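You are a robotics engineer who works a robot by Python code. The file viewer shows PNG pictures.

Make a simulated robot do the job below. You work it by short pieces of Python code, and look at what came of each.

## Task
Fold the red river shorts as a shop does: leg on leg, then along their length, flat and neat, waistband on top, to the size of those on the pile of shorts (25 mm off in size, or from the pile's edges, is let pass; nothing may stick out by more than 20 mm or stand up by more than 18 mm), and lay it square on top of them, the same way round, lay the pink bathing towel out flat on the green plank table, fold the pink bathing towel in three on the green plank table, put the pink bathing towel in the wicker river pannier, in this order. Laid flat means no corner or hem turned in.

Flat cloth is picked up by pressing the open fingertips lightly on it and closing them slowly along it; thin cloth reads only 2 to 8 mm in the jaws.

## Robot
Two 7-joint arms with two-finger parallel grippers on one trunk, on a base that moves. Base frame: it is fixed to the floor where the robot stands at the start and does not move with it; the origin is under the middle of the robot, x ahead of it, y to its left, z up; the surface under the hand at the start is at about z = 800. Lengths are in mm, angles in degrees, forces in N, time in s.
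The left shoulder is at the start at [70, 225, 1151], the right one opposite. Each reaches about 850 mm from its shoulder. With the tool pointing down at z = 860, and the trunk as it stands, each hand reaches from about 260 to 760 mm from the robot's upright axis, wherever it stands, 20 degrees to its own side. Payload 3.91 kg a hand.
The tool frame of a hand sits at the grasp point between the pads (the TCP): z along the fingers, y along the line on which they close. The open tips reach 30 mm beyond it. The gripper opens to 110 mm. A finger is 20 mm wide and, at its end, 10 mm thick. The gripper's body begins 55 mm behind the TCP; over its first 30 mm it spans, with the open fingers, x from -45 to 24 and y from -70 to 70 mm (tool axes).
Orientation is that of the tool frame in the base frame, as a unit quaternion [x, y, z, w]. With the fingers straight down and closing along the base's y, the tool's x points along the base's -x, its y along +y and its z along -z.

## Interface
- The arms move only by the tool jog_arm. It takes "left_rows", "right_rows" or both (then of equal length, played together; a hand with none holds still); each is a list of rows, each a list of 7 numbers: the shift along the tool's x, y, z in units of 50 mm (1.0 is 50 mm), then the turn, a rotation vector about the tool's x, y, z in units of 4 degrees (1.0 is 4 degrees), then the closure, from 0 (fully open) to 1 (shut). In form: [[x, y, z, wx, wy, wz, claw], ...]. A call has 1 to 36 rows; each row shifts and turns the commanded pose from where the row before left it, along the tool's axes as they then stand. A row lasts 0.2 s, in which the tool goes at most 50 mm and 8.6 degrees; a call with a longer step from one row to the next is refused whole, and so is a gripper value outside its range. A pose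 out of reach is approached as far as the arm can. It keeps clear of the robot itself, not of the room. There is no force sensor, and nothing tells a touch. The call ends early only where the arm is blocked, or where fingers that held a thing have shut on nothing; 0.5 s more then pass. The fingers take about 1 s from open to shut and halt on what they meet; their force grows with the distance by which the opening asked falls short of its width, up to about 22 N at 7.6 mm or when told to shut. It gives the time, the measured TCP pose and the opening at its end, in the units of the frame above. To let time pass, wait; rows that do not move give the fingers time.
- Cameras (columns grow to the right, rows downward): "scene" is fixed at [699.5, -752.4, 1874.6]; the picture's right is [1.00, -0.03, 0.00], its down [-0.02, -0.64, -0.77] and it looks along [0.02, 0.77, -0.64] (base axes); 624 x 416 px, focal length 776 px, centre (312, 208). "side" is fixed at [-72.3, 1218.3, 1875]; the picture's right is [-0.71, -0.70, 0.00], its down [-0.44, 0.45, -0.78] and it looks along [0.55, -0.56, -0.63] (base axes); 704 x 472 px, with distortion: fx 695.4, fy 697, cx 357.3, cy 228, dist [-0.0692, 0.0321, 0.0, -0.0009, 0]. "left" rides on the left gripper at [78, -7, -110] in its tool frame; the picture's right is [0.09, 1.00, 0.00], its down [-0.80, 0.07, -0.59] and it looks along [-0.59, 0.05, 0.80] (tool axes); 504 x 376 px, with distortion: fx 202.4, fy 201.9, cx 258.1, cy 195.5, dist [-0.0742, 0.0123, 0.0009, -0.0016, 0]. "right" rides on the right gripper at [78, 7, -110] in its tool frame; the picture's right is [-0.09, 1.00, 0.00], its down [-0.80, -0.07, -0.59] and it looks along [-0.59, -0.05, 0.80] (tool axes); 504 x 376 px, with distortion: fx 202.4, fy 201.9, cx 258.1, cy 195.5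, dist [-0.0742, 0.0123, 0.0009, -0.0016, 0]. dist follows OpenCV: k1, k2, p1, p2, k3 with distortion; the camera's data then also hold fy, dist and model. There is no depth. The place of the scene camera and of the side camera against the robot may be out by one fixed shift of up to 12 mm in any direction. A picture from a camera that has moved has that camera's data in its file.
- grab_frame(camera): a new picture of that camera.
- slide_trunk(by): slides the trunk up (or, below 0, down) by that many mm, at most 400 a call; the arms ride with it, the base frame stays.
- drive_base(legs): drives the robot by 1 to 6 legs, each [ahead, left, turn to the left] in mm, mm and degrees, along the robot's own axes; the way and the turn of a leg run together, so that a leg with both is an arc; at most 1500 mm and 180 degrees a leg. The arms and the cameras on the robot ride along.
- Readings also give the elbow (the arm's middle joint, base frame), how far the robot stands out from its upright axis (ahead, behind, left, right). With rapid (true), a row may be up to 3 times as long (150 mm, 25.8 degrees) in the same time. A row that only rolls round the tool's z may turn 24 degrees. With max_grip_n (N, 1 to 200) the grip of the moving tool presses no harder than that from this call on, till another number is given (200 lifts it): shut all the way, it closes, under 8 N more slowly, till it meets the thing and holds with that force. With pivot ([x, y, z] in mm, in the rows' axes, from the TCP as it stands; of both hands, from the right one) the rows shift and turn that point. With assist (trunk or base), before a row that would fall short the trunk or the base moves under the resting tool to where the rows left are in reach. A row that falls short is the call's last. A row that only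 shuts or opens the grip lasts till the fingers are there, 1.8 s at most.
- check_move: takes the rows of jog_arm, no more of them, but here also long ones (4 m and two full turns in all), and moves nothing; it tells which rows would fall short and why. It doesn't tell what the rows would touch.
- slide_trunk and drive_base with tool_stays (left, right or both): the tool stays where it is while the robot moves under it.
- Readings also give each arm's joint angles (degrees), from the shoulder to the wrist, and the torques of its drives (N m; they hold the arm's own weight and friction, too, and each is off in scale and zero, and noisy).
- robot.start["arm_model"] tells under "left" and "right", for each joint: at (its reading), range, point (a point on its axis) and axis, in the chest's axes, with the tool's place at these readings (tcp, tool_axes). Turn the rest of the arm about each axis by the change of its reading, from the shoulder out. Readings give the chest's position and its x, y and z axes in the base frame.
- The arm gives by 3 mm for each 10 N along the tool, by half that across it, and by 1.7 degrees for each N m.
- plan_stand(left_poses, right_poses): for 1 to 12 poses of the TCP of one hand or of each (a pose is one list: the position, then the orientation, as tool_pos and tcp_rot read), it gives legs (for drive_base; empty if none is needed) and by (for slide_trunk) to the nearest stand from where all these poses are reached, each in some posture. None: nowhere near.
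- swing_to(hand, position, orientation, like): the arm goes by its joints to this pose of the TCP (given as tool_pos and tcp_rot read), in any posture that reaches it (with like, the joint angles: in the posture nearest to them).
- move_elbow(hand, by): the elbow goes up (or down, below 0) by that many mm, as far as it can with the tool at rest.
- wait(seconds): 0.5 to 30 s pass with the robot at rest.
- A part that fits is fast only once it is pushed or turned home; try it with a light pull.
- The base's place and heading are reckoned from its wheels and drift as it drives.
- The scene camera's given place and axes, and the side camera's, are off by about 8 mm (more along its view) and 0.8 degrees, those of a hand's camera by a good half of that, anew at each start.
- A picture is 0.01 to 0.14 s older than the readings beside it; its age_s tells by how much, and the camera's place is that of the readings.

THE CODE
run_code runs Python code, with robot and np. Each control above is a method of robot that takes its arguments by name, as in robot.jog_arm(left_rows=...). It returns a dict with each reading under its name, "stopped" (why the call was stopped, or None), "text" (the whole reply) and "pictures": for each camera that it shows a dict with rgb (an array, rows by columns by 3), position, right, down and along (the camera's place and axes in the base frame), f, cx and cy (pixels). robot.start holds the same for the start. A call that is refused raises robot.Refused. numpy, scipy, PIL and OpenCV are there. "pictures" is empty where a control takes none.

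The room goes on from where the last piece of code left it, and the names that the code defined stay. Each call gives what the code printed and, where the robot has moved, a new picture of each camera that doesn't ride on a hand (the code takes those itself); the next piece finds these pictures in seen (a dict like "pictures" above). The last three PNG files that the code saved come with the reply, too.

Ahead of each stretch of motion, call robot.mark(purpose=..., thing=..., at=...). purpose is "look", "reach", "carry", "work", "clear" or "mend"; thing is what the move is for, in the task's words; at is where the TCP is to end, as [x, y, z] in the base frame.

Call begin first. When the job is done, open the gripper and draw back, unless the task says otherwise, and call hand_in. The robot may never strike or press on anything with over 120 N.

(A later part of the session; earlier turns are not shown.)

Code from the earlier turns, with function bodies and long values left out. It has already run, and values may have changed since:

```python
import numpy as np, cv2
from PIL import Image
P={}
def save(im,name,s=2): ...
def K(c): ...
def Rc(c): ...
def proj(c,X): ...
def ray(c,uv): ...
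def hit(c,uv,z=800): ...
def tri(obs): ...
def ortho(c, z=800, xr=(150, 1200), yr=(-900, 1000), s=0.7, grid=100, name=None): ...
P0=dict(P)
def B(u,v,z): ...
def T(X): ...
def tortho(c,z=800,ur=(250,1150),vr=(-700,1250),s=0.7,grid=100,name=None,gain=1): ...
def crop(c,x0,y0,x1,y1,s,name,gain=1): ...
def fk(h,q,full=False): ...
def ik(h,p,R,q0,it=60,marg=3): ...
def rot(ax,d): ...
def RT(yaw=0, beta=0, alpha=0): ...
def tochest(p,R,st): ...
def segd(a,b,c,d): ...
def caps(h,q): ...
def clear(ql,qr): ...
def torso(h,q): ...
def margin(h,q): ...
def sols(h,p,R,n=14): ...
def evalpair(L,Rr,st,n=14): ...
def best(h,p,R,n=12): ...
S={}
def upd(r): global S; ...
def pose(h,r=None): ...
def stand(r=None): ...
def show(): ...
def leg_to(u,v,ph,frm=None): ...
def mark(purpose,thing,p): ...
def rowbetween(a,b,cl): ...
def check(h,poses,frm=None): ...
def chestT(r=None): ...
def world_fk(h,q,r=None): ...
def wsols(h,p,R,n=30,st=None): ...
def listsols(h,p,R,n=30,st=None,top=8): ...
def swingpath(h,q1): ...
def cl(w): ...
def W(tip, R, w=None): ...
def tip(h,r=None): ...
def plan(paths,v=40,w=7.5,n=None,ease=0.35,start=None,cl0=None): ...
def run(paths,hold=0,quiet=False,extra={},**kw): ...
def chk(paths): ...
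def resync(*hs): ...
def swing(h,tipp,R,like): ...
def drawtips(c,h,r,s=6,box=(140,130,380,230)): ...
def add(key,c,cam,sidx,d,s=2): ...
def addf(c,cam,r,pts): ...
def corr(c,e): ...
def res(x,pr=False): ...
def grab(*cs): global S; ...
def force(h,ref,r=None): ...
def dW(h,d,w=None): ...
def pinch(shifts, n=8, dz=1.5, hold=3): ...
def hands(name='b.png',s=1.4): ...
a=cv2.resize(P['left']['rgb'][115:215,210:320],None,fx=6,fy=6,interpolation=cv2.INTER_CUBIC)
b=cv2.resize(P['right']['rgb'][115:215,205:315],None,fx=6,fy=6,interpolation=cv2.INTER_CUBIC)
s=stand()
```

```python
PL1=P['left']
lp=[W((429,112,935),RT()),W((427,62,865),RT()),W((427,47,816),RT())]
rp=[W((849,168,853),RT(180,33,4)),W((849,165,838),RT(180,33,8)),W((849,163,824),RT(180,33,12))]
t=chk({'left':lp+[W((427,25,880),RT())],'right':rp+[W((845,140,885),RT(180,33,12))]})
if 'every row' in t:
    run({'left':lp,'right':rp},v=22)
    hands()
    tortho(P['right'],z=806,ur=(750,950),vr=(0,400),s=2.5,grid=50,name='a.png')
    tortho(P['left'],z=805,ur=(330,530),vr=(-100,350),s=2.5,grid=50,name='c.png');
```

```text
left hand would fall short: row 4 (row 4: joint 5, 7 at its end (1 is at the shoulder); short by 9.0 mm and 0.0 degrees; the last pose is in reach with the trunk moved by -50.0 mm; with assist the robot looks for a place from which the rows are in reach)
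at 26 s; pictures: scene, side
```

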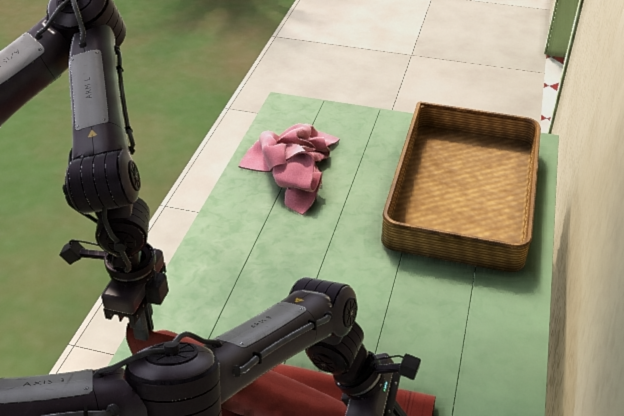

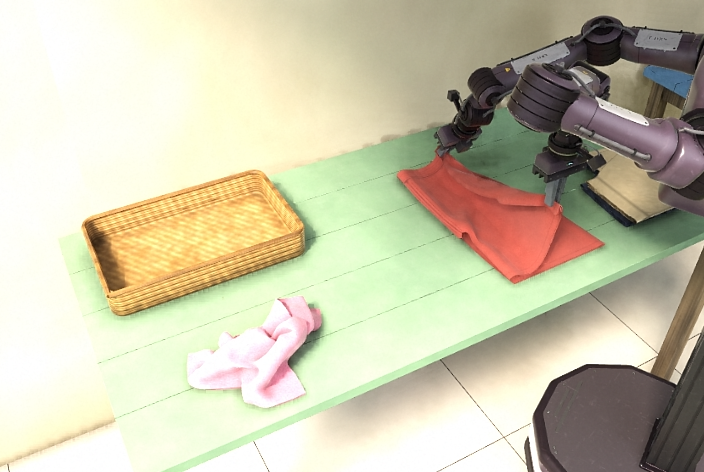

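```python
run({'left':lp,'right':rp},v=22)
hands()
tortho(P['right'],z=806,ur=(750,950),vr=(0,400),s=2.5,grid=50,name='a.png')
tortho(P['left'],z=805,ur=(330,530),vr=(-100,350),s=2.5,grid=50,name='c.png');
```

```text
left rows 12 tip [426.1  48.2 815.7] err [-0.8  1.3 -0.3] ang 0.18 w 7.0 q [87.7, 1.8, -117.1, 112.8, -65.6, -12.5, 170.4] tq [11.95, -0.1, 6.07, 2.12, -0.01, 0.17, -0.04]
right rows 12 tip [848.4 164.2 823.8] err [-0.6  1.1 -0.2] ang 0.21 w 6.7 q [83.2, 14.8, -116.0, 62.7, -44.5, -24.3, -9.9] tq [21.58, 0.51, 6.99, -1.77, 0.63, -0.62, 0.01]
at 30 s; pictures: scene, side, b.png, a.png, c.png
```

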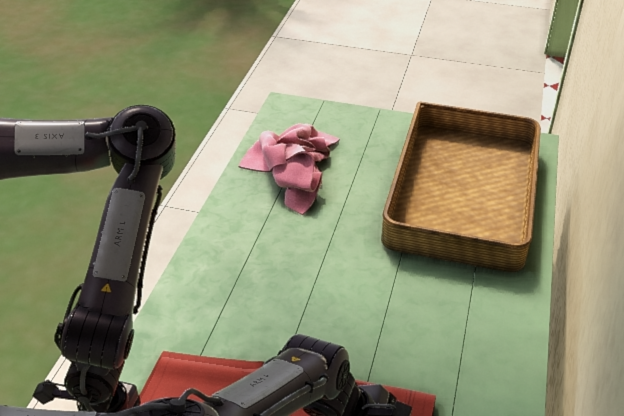

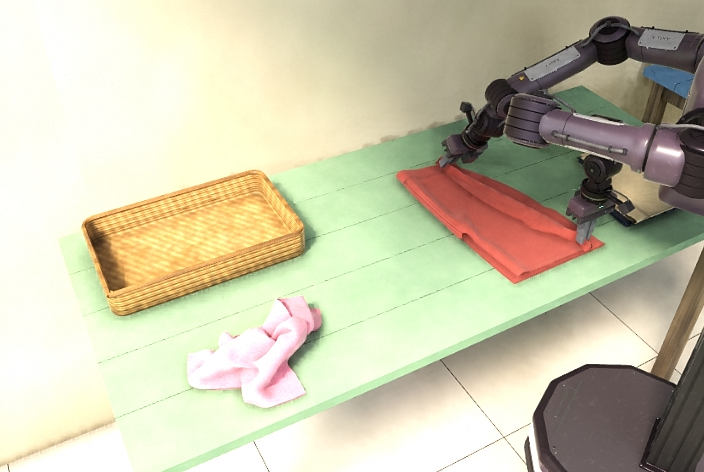

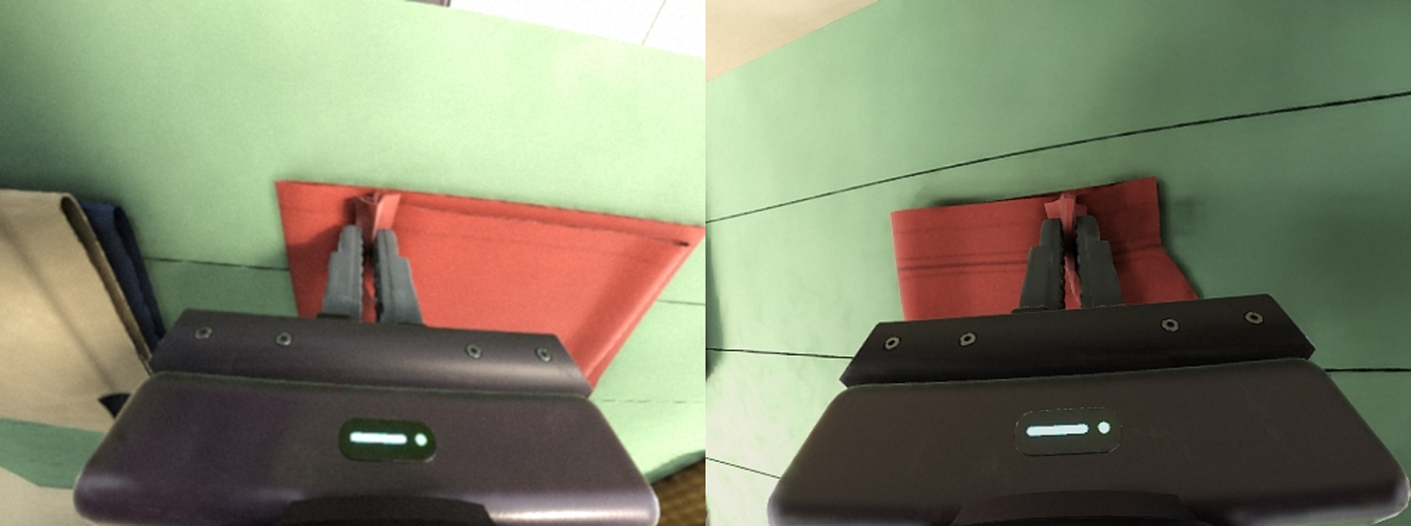

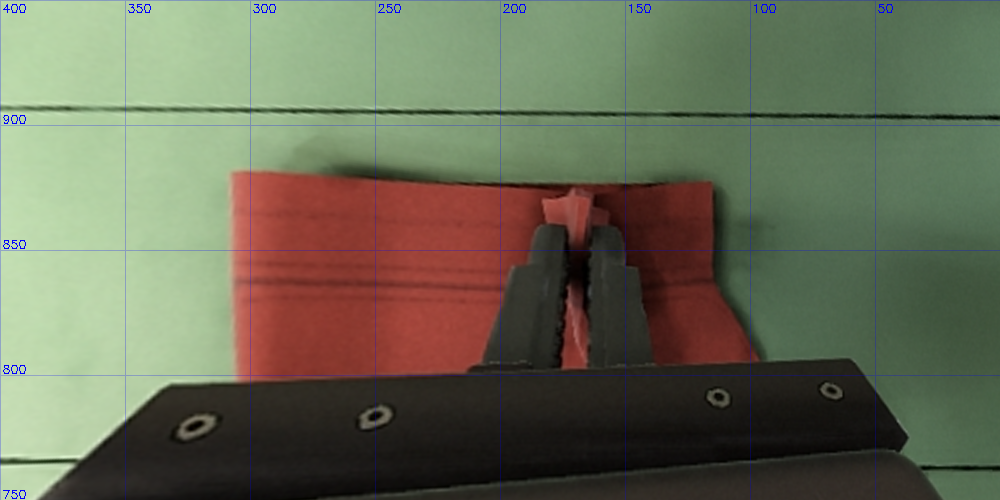

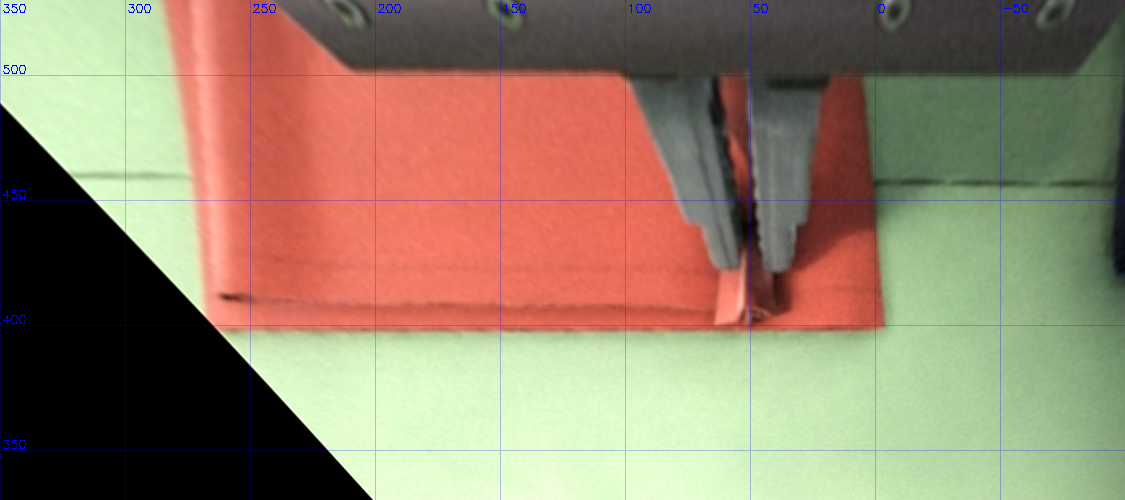

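```python
lp=[W((427,46,818),RT(),30),W((427,44,820),RT(-2),70),W((427,15,835),RT(-8,0,-3),70),W((430,5,885),RT(-20,0,-5),70)]
rp=[W((849,162,828),RT(180,33,12),30),W((849,160,834),RT(180,33,12),70),W((849,130,846),RT(180,33,10),70),W((835,115,895),RT(180,30,8),70)]
t=chk({'left':lp,'right':rp})
if 'every row' in t:
    mark('clear','red river shorts',(430,5,915))
    run({'left':lp[:2],'right':rp[:2]},n=5,ease=0,quiet=True)
    run({'left':lp[2:],'right':rp[2:]},v=16)
    hands()
    grab('side');crop(P['side'],370,120,650,300,4,'a.png')
```

```text
every row is in reach
left rows 8 tip [428.8   6.2 884.4] err [-1.1  1.2 -0.6] ang 0.22 w 70.2 q [94.4, 0.8, -108.6, 117.8, -66.6, -4.5, 156.6] tq [12.84, 0.35, 6.73, 1.56, 0.1, 0.01, 0.0]
right rows 8 tip [834.8 116.  894.6] err [-0.2  1.  -0.4] ang 0.31 w 69.4 q [92.1, 24.5, -112.3, 77.9, -57.7, -22.8, -6.8] tq [20.46, 1.33, 7.78, -1.26, 0.22, -0.6, -0.01]
at 33 s; pictures: scene, side, b.png, a.png
```

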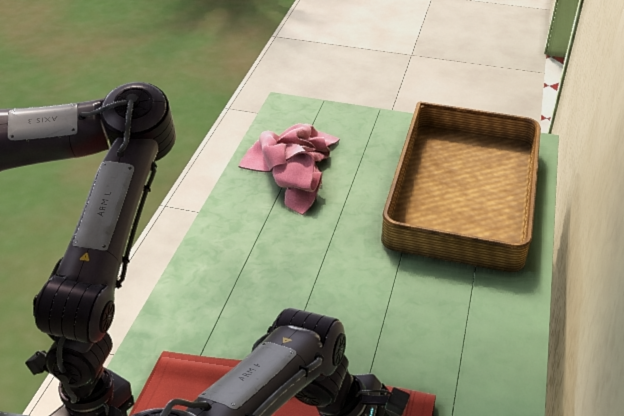

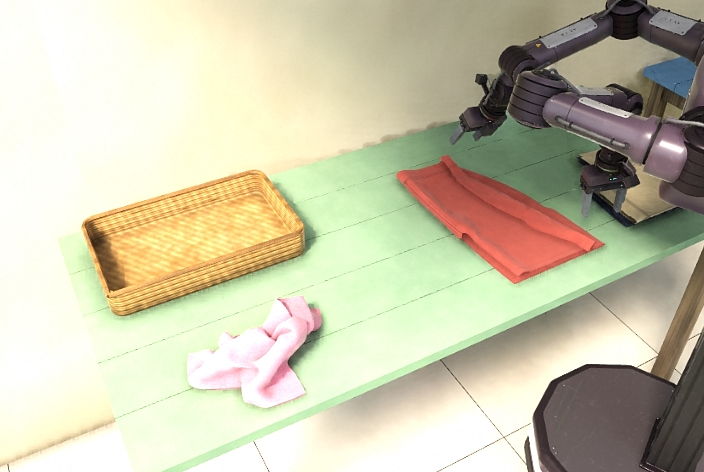

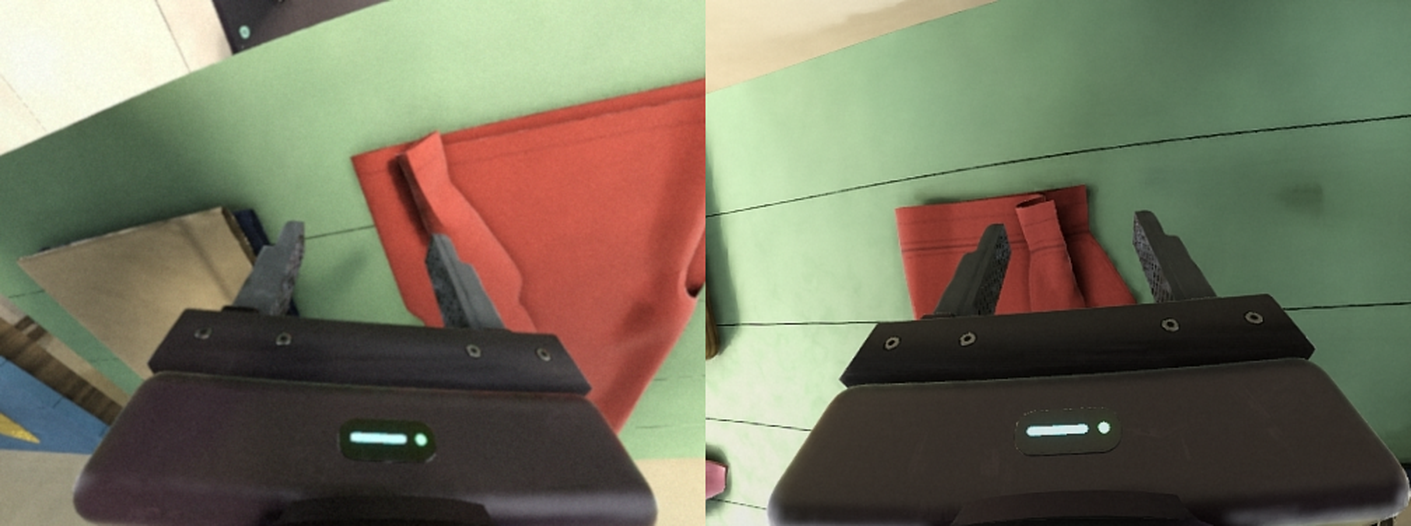

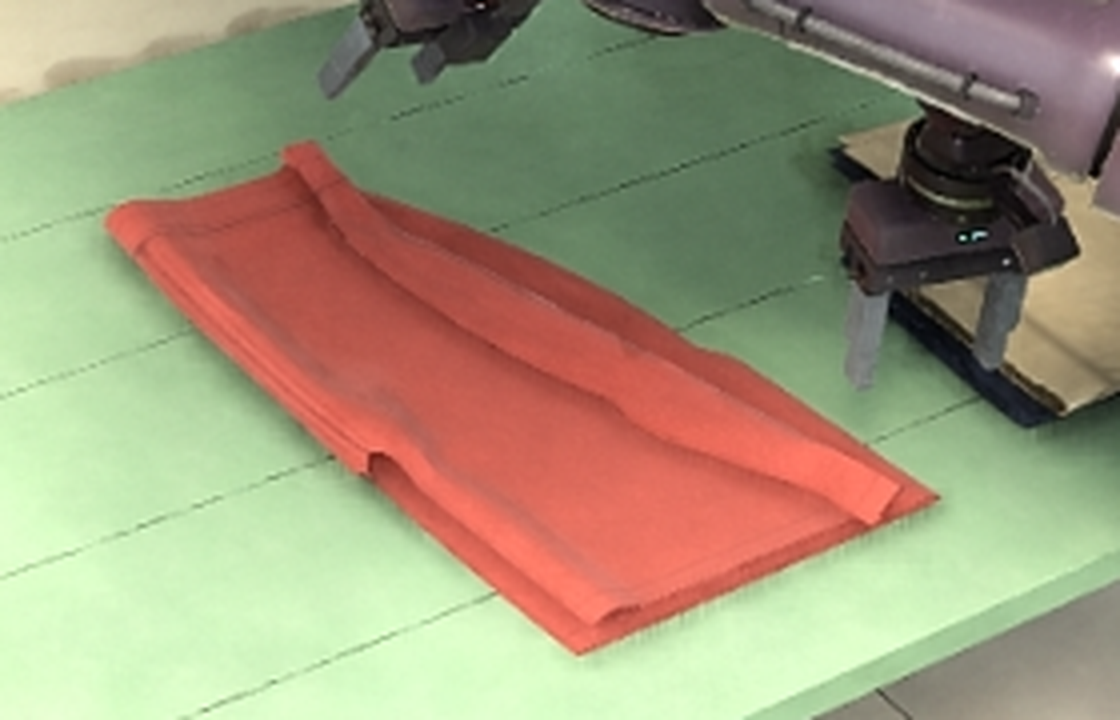

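```python
PL2=P['left'];PR2=P['right']
a=tortho(P['side'],z=812,ur=(350,950),vr=(-60,360),s=1.5,grid=50)
b=tortho(P['left'],z=812,ur=(350,950),vr=(-60,360),s=1.5,grid=50)
c=tortho(P['right'],z=812,ur=(750,950),vr=(-60,360),s=1.5,grid=50)
b[:300]=c
Image.fromarray(np.hstack([a,b])).save('a.png')
crop(P['left'],230,80,420,250,5,'b.png');crop(P['right'],120,110,330,240,5,'c.png',1.5)
```

```text
at 33 s; pictures: a.png, b.png, c.png
```

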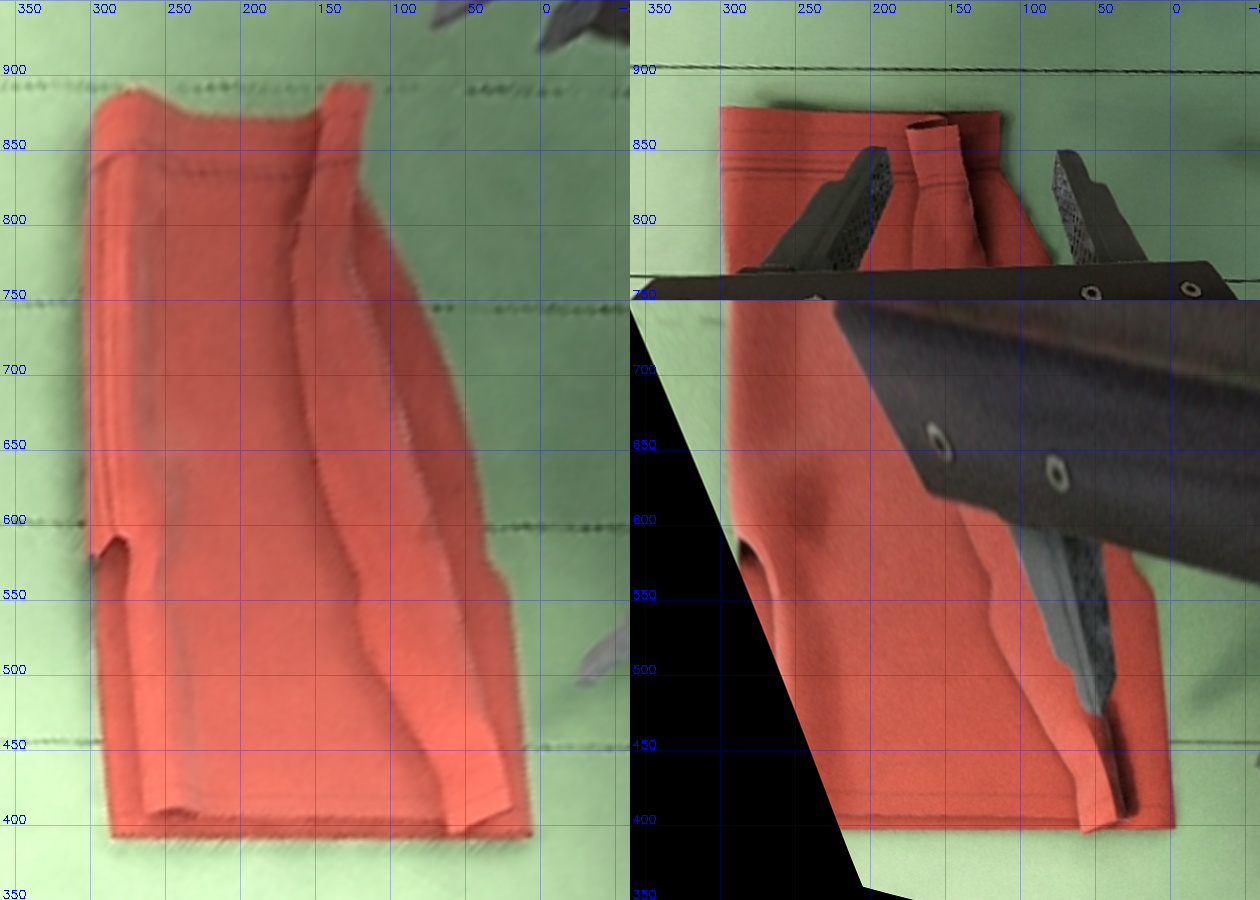

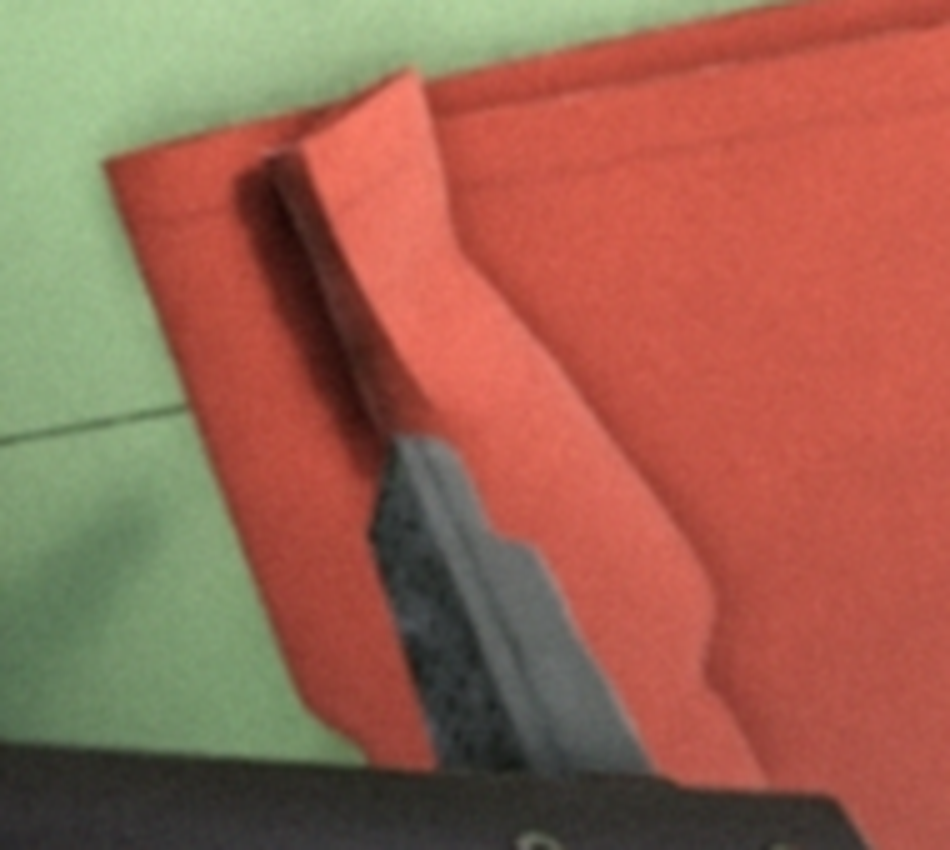

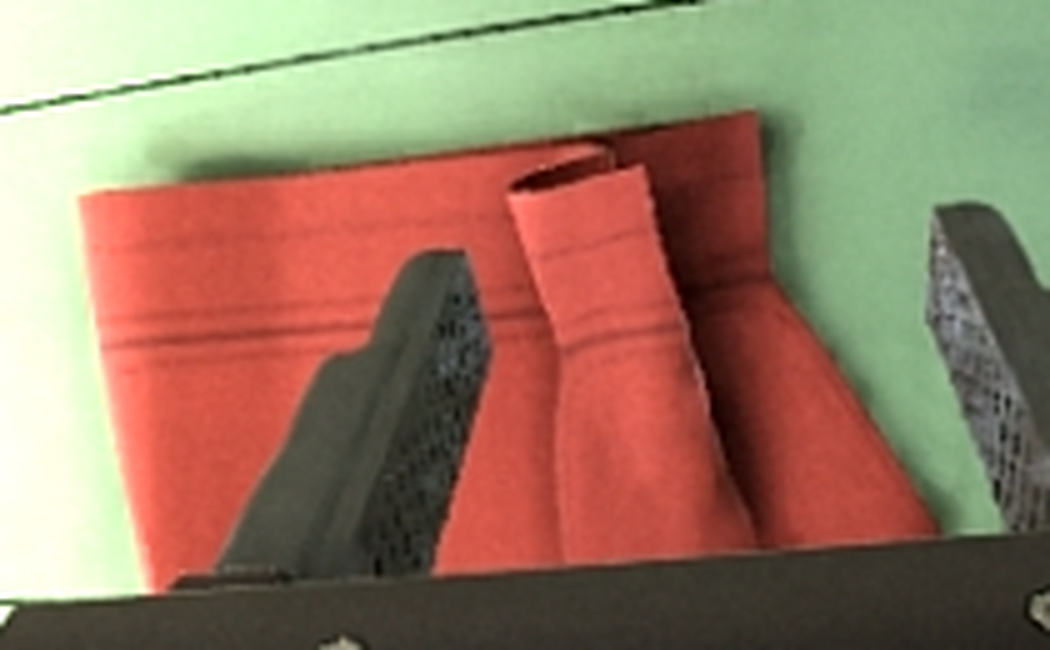

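```python
resync()
for aL,aR in [(0,10),(-10,10),(-15,10)]:
    lp=[W((480,110,880),RT(-60,0,0),100),W((522,160,845),RT(-90,0,0),100),W((522,160,810.5),RT(-90,0,0),100),W((522,70,810.5),RT(-90,0,aL/2),100),W((522,-10,810.5),RT(-90,0,aL),100),W((525,-15,860),RT(-90,0,aL),100)]
    rp=[W((780,165,885),RT(125,12,aR),100),W((742,195,850),RT(90,0,aR),100),W((742,195,812),RT(90,0,aR),100),W((742,115,812),RT(90,0,aR),100),W((742,40,812),RT(90,0,aR),100),W((740,30,860),RT(90,0,aR),100)]
    chk({'left':lp,'right':rp})
```

```text
every row is in reach
every row is in reach
every row is in reach
at 33 s; pictures: scene, side
```

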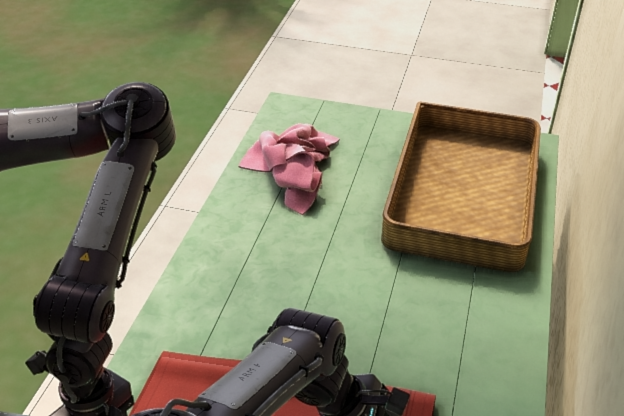

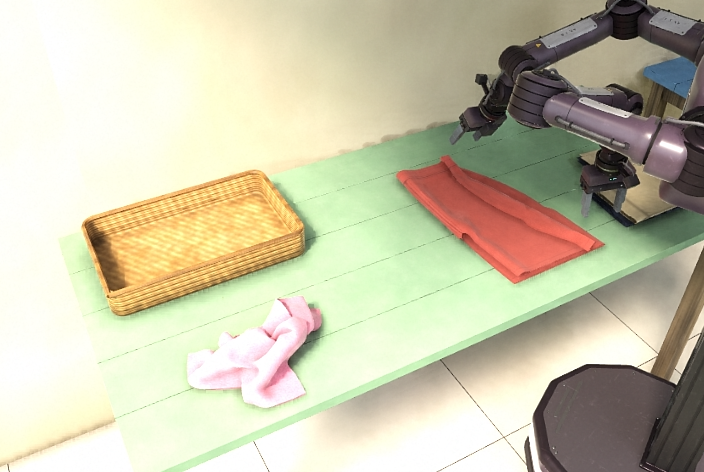

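```python
aL,aR=0,10
lp=[W((480,110,880),RT(-60,0,0),100),W((522,160,845),RT(-90,0,0),100),W((522,160,810.5),RT(-90,0,0),100),W((522,80,810.5),RT(-90,0,aL/2),100),W((522,-10,810.5),RT(-90,0,aL),100),W((525,-15,860),RT(-90,0,aL),100)]
rp=[W((780,165,885),RT(125,12,aR),100),W((742,195,850),RT(90,0,aR),100),W((742,195,812),RT(90,0,aR),100),W((742,120,812),RT(90,0,aR),100),W((742,40,812),RT(90,0,aR),100),W((740,30,860),RT(90,0,aR),100)]
mark('mend','red river shorts',(522,-10,840))
run({'left':lp[:3],'right':rp[:3]},v=25,w=8)
hands('a.png')
ref=S
run({'left':lp[3:4],'right':rp[3:4]},v=12)
hands('b.png')
grab('side');crop(P['side'],370,120,650,300,4,'c.png')
```

```text
left rows 16 tip [521.8 160.1 811.1] err [-0.2  0.1  0.6] ang 0.47 w 100.3 q [100.0, 7.7, -130.5, 100.1, -49.9, 3.3, 62.1] tq [15.95, 0.43, 5.87, 0.08, -0.02, -0.02, 0.03]
right rows 16 tip [742.3 194.5 812.2] err [ 0.3 -0.3  0.3] ang 0.28 w 100.5 q [73.2, 7.7, -86.9, 43.6, -69.3, -7.6, 60.9] tq [20.33, 0.37, 5.73, 1.67, 0.32, -0.03, -0.11]
left rows 9 tip [522.7  79.6 811. ] err [ 0.8 -0.4  0.5] ang 0.47 w 100.3 q [96.6, -3.1, -125.6, 96.6, -53.5, 2.6, 70.6] tq [14.96, 0.65, 6.12, -0.15, 0.07, -0.12, -0.05]
right rows 9 tip [742.1 117.7 812.1] err [ 0.  -2.2  0.2] ang 0.28 w 100.5 q [70.0, 24.7, -84.3, 64.8, -70.1, -11.3, 63.9] tq [19.47, 0.4, 7.45, 1.53, 0.16, 0.11, -0.05]
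at 40 s; pictures: scene, side, a.png, b.png, c.png
```

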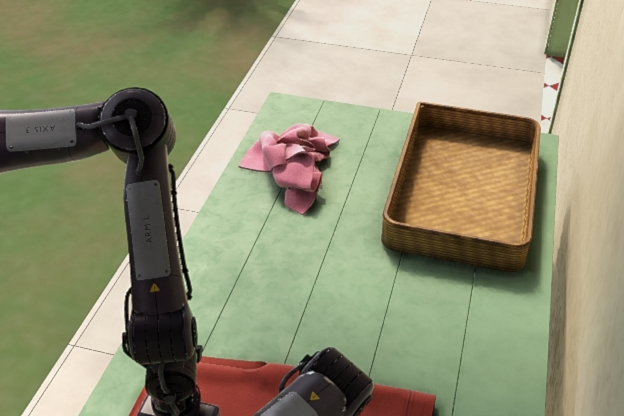

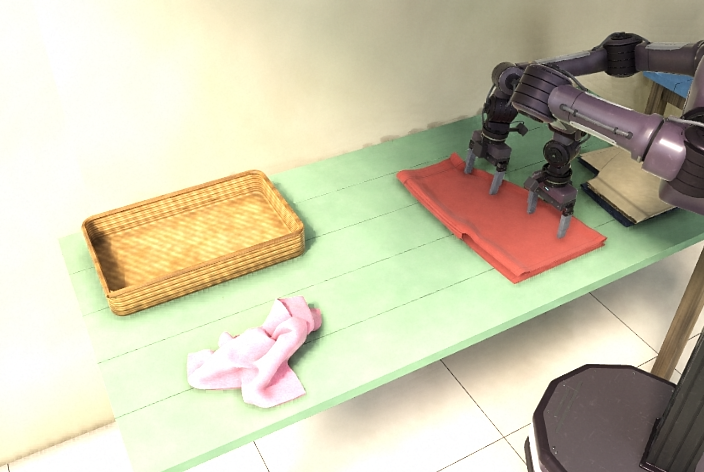

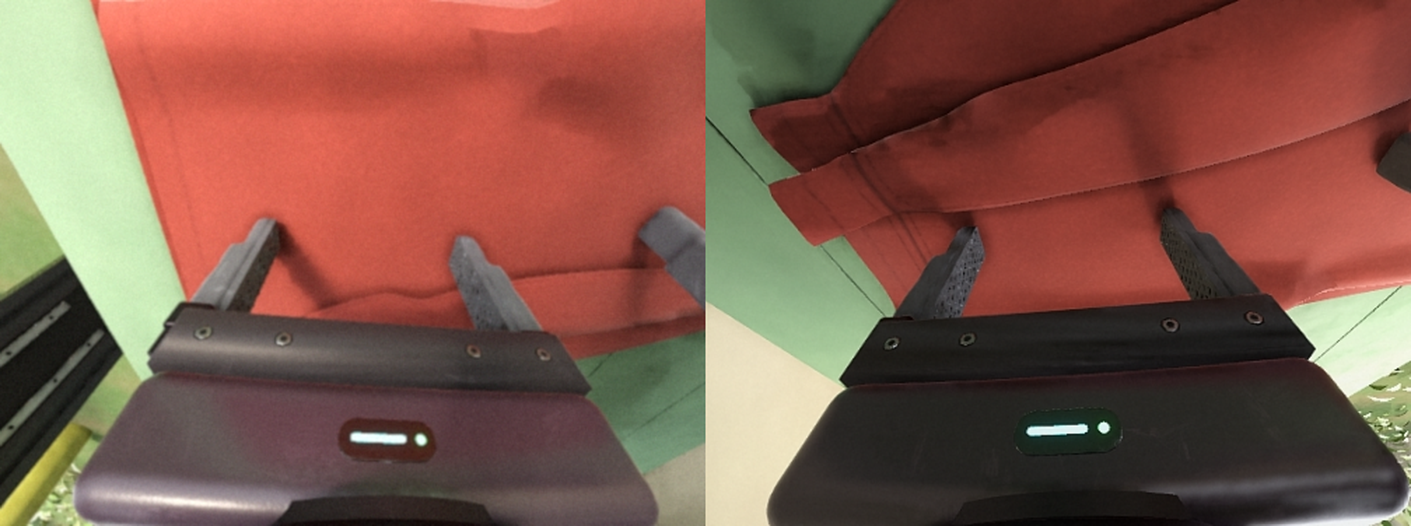

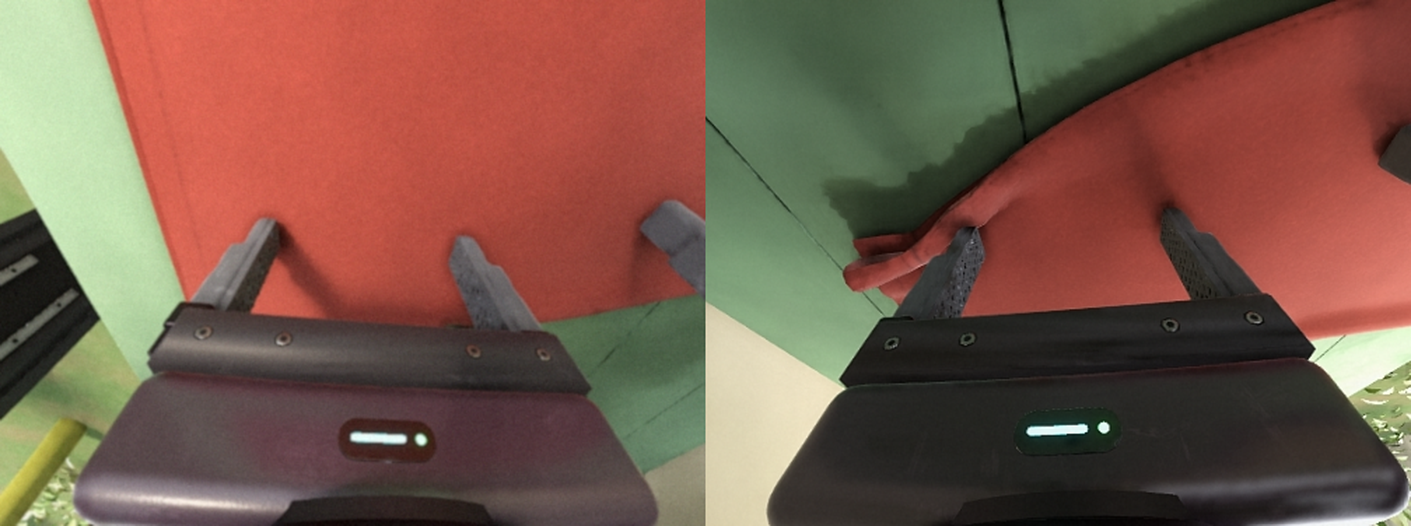

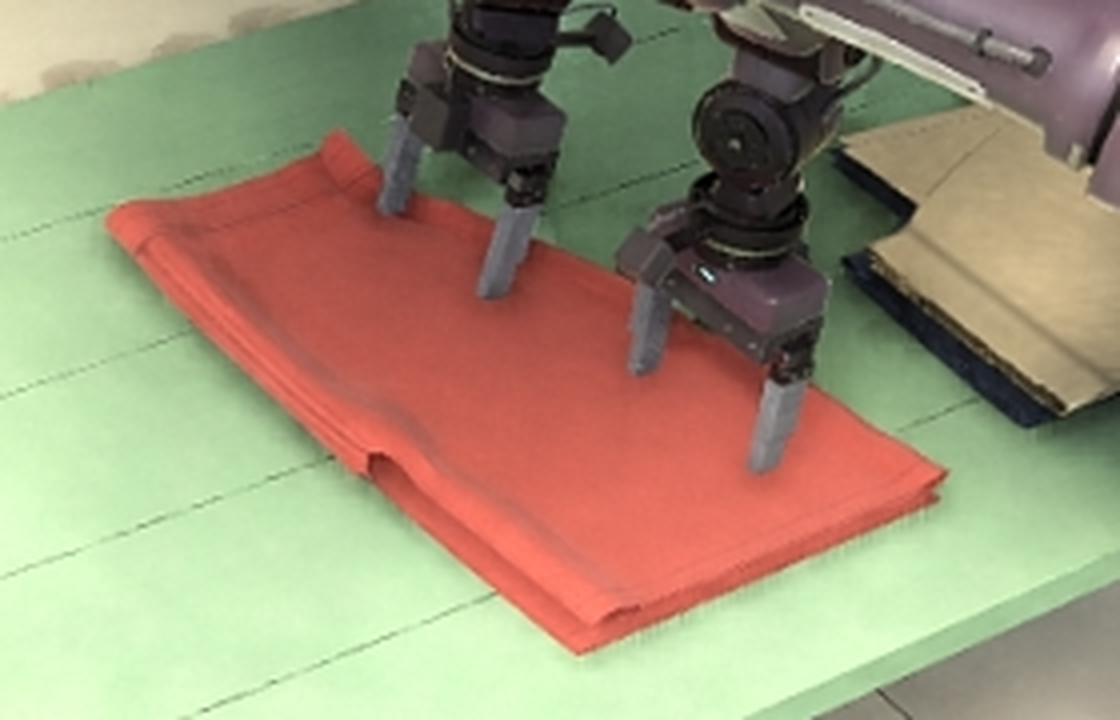

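```python
resync()
lp=[W((515,35,810),RT(-90),100),W((490,16,809.5),RT(-90),100),W((462,10,809.5),RT(-90),100),W((475,25,880),RT(-90),70)]
rp=[W((765,121,811.5),RT(90,0,10),100),W((790,123,811),RT(90,0,10),100),W((816,123,811),RT(90,0,10),100),W((760,110,885),RT(90,0,8),70)]
t=chk({'left':lp,'right':rp})
if 'every row' in t:
    run({'left':lp,'right':rp},v=14)
    hands('b.png')
    grab('side');crop(P['side'],370,120,650,300,4,'c.png')
    a=tortho(P['left'],z=808,ur=(350,950),vr=(-60,360),s=1.5,grid=50)
    b=tortho(P['right'],z=808,ur=(350,950),vr=(-60,360),s=1.5,grid=50,gain=1.3)
    Image.fromarray(np.hstack([a,b])).save('a.png')
```

```text
every row is in reach
left rows 17 tip [474.   25.3 879.4] err [-1.1  0.1 -0.6] ang 0.52 w 71.5 q [99.4, -3.9, -111.9, 109.0, -66.1, 1.5, 82.7] tq [12.97, 1.93, 6.82, 0.06, 0.11, -0.05, -0.03]
right rows 17 tip [759.4 111.6 884.3] err [-0.6  1.6 -0.7] ang 0.09 w 71.4 q [80.6, 25.5, -87.7, 66.8, -77.4, -4.4, 68.2] tq [19.95, 1.37, 7.64, 0.73, 0.25, -0.03, -0.06]
at 45 s; pictures: scene, side, b.png, c.png, a.png
```

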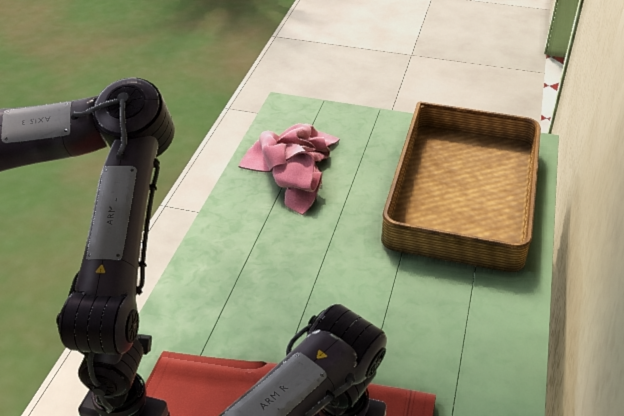

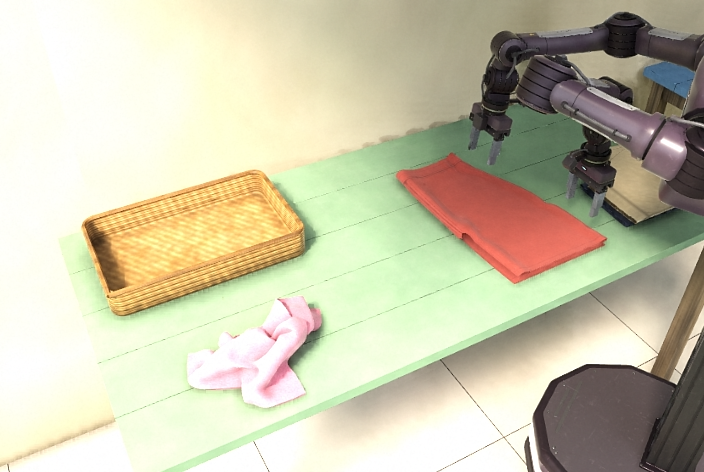

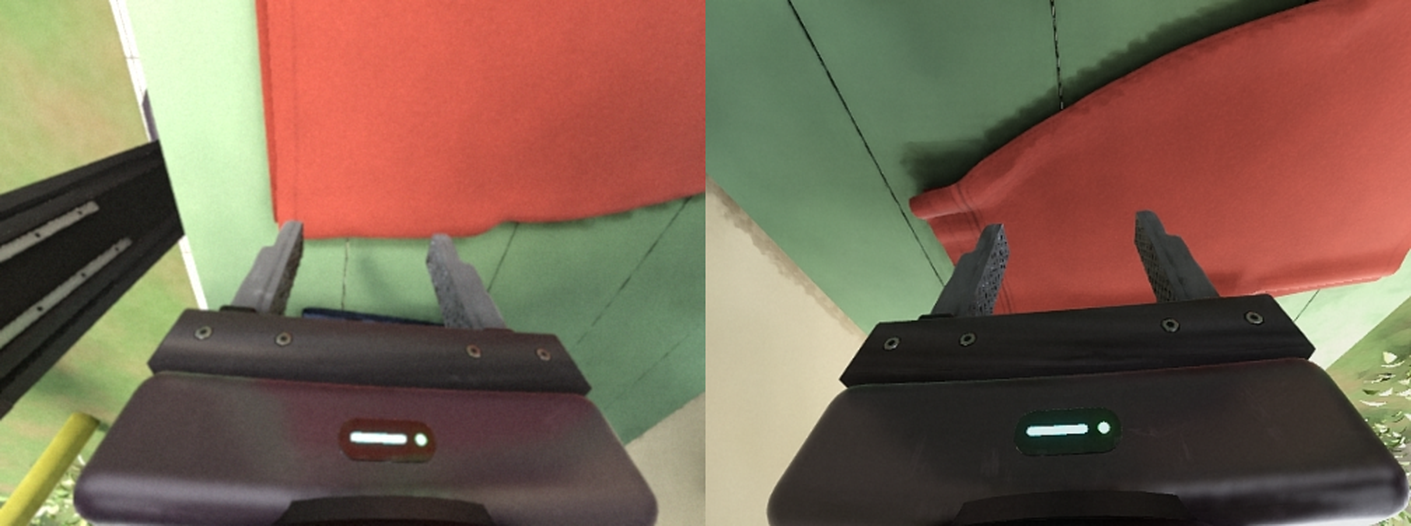

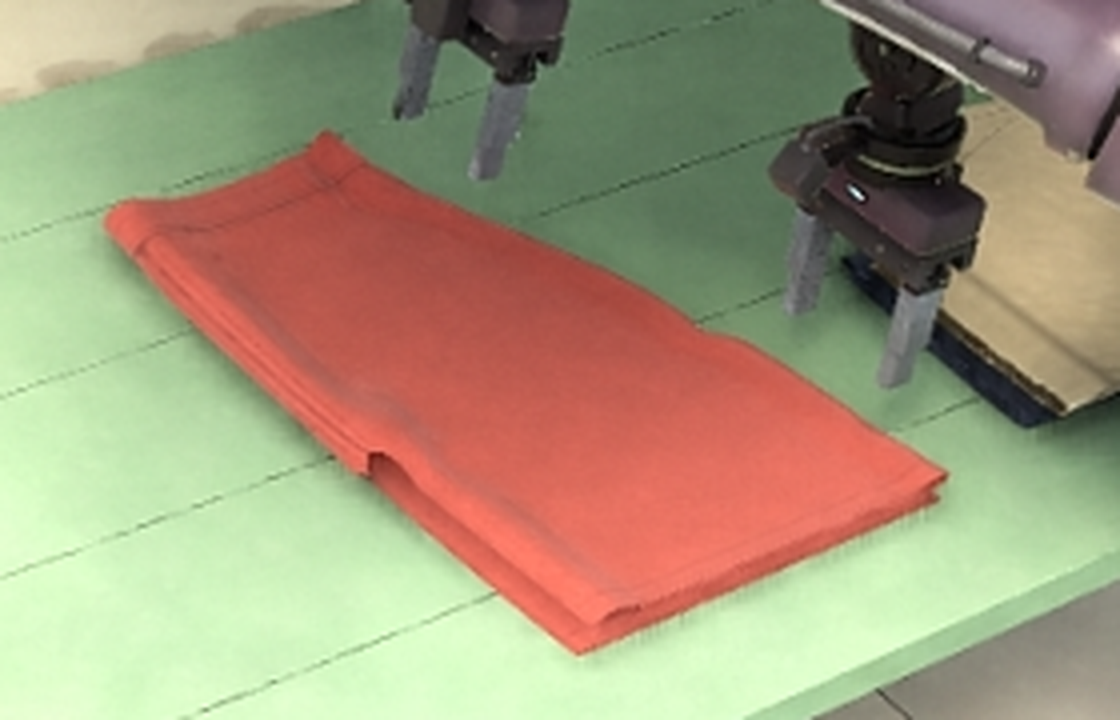

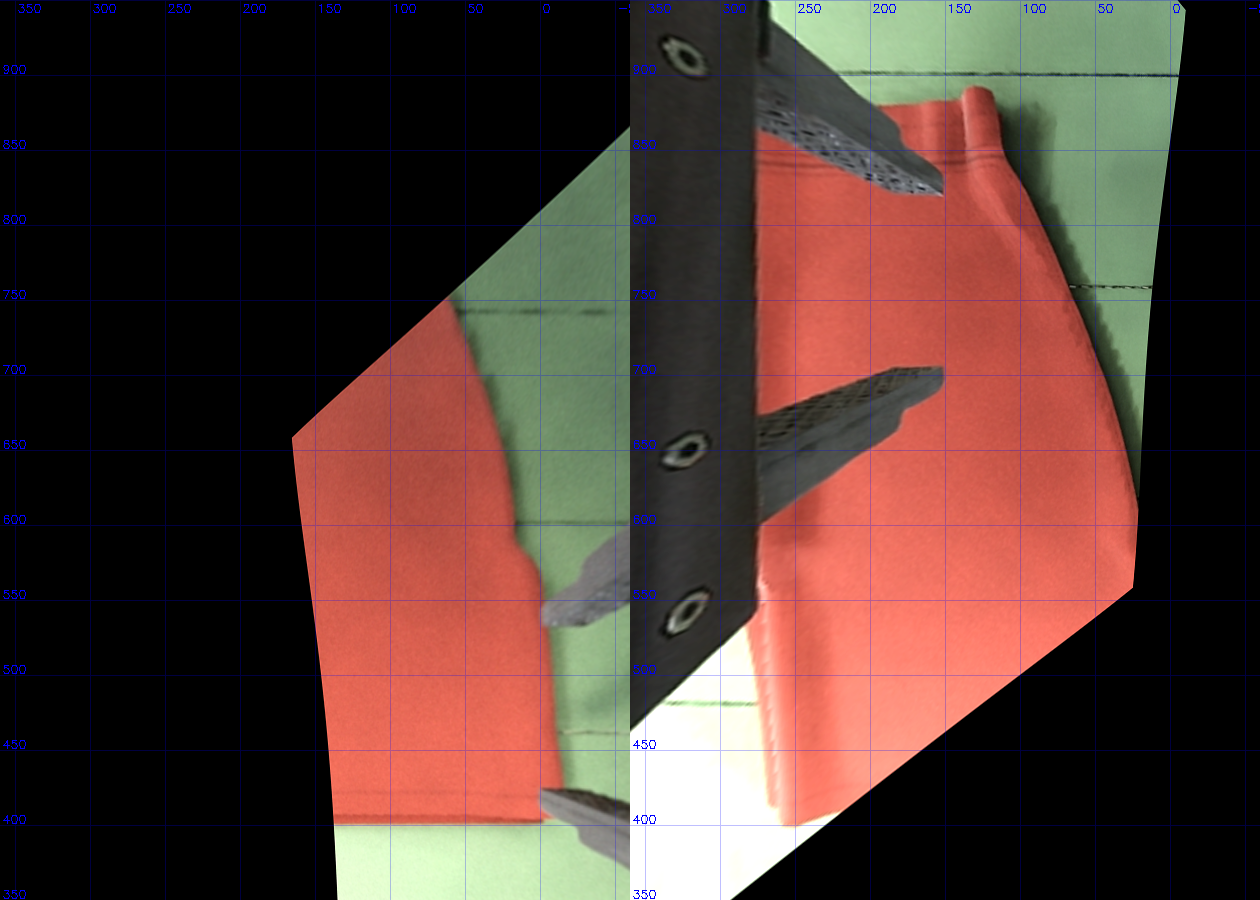

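```python
def zoom(c,box,s,gain=1,step=10):
    x0,y0,x1,y1=box
    im=cv2.resize(np.clip(c['rgb'][y0:y1,x0:x1]*float(gain),0,255).astype(np.uint8),None,fx=s,fy=s,interpolation=cv2.INTER_CUBIC)
    for x in range((x0//step+1)*step,x1,step):
        X=int((x-x0+.5)*s);cv2.line(im,(X,0),(X,6),(255,255,0),1)
        if x%(2*step)==0:cv2.putText(im,str(x),(X-10,18),0,0.4,(255,255,0),1)
    for y in range((y0//step+1)*step,y1,step):
        Y=int((y-y0+.5)*s);cv2.line(im,(0,Y),(6,Y),(255,255,0),1)
        if y%(2*step)==0:cv2.putText(im,str(y),(8,Y+4),0,0.4,(255,255,0),1)
    return im
def sv(im,name): Image.fromarray(im).save(name)
sv(zoom(PL1,(0,70,130,250),6,1.2),'a.png')
sv(zoom(PL2,(0,130,220,260),6,1.5),'b.png')
sv(zoom(P0['right'],(0,80,170,240),6,1.3),'c.png')
```

```text
at 45 s; pictures: a.png, b.png, c.png
```

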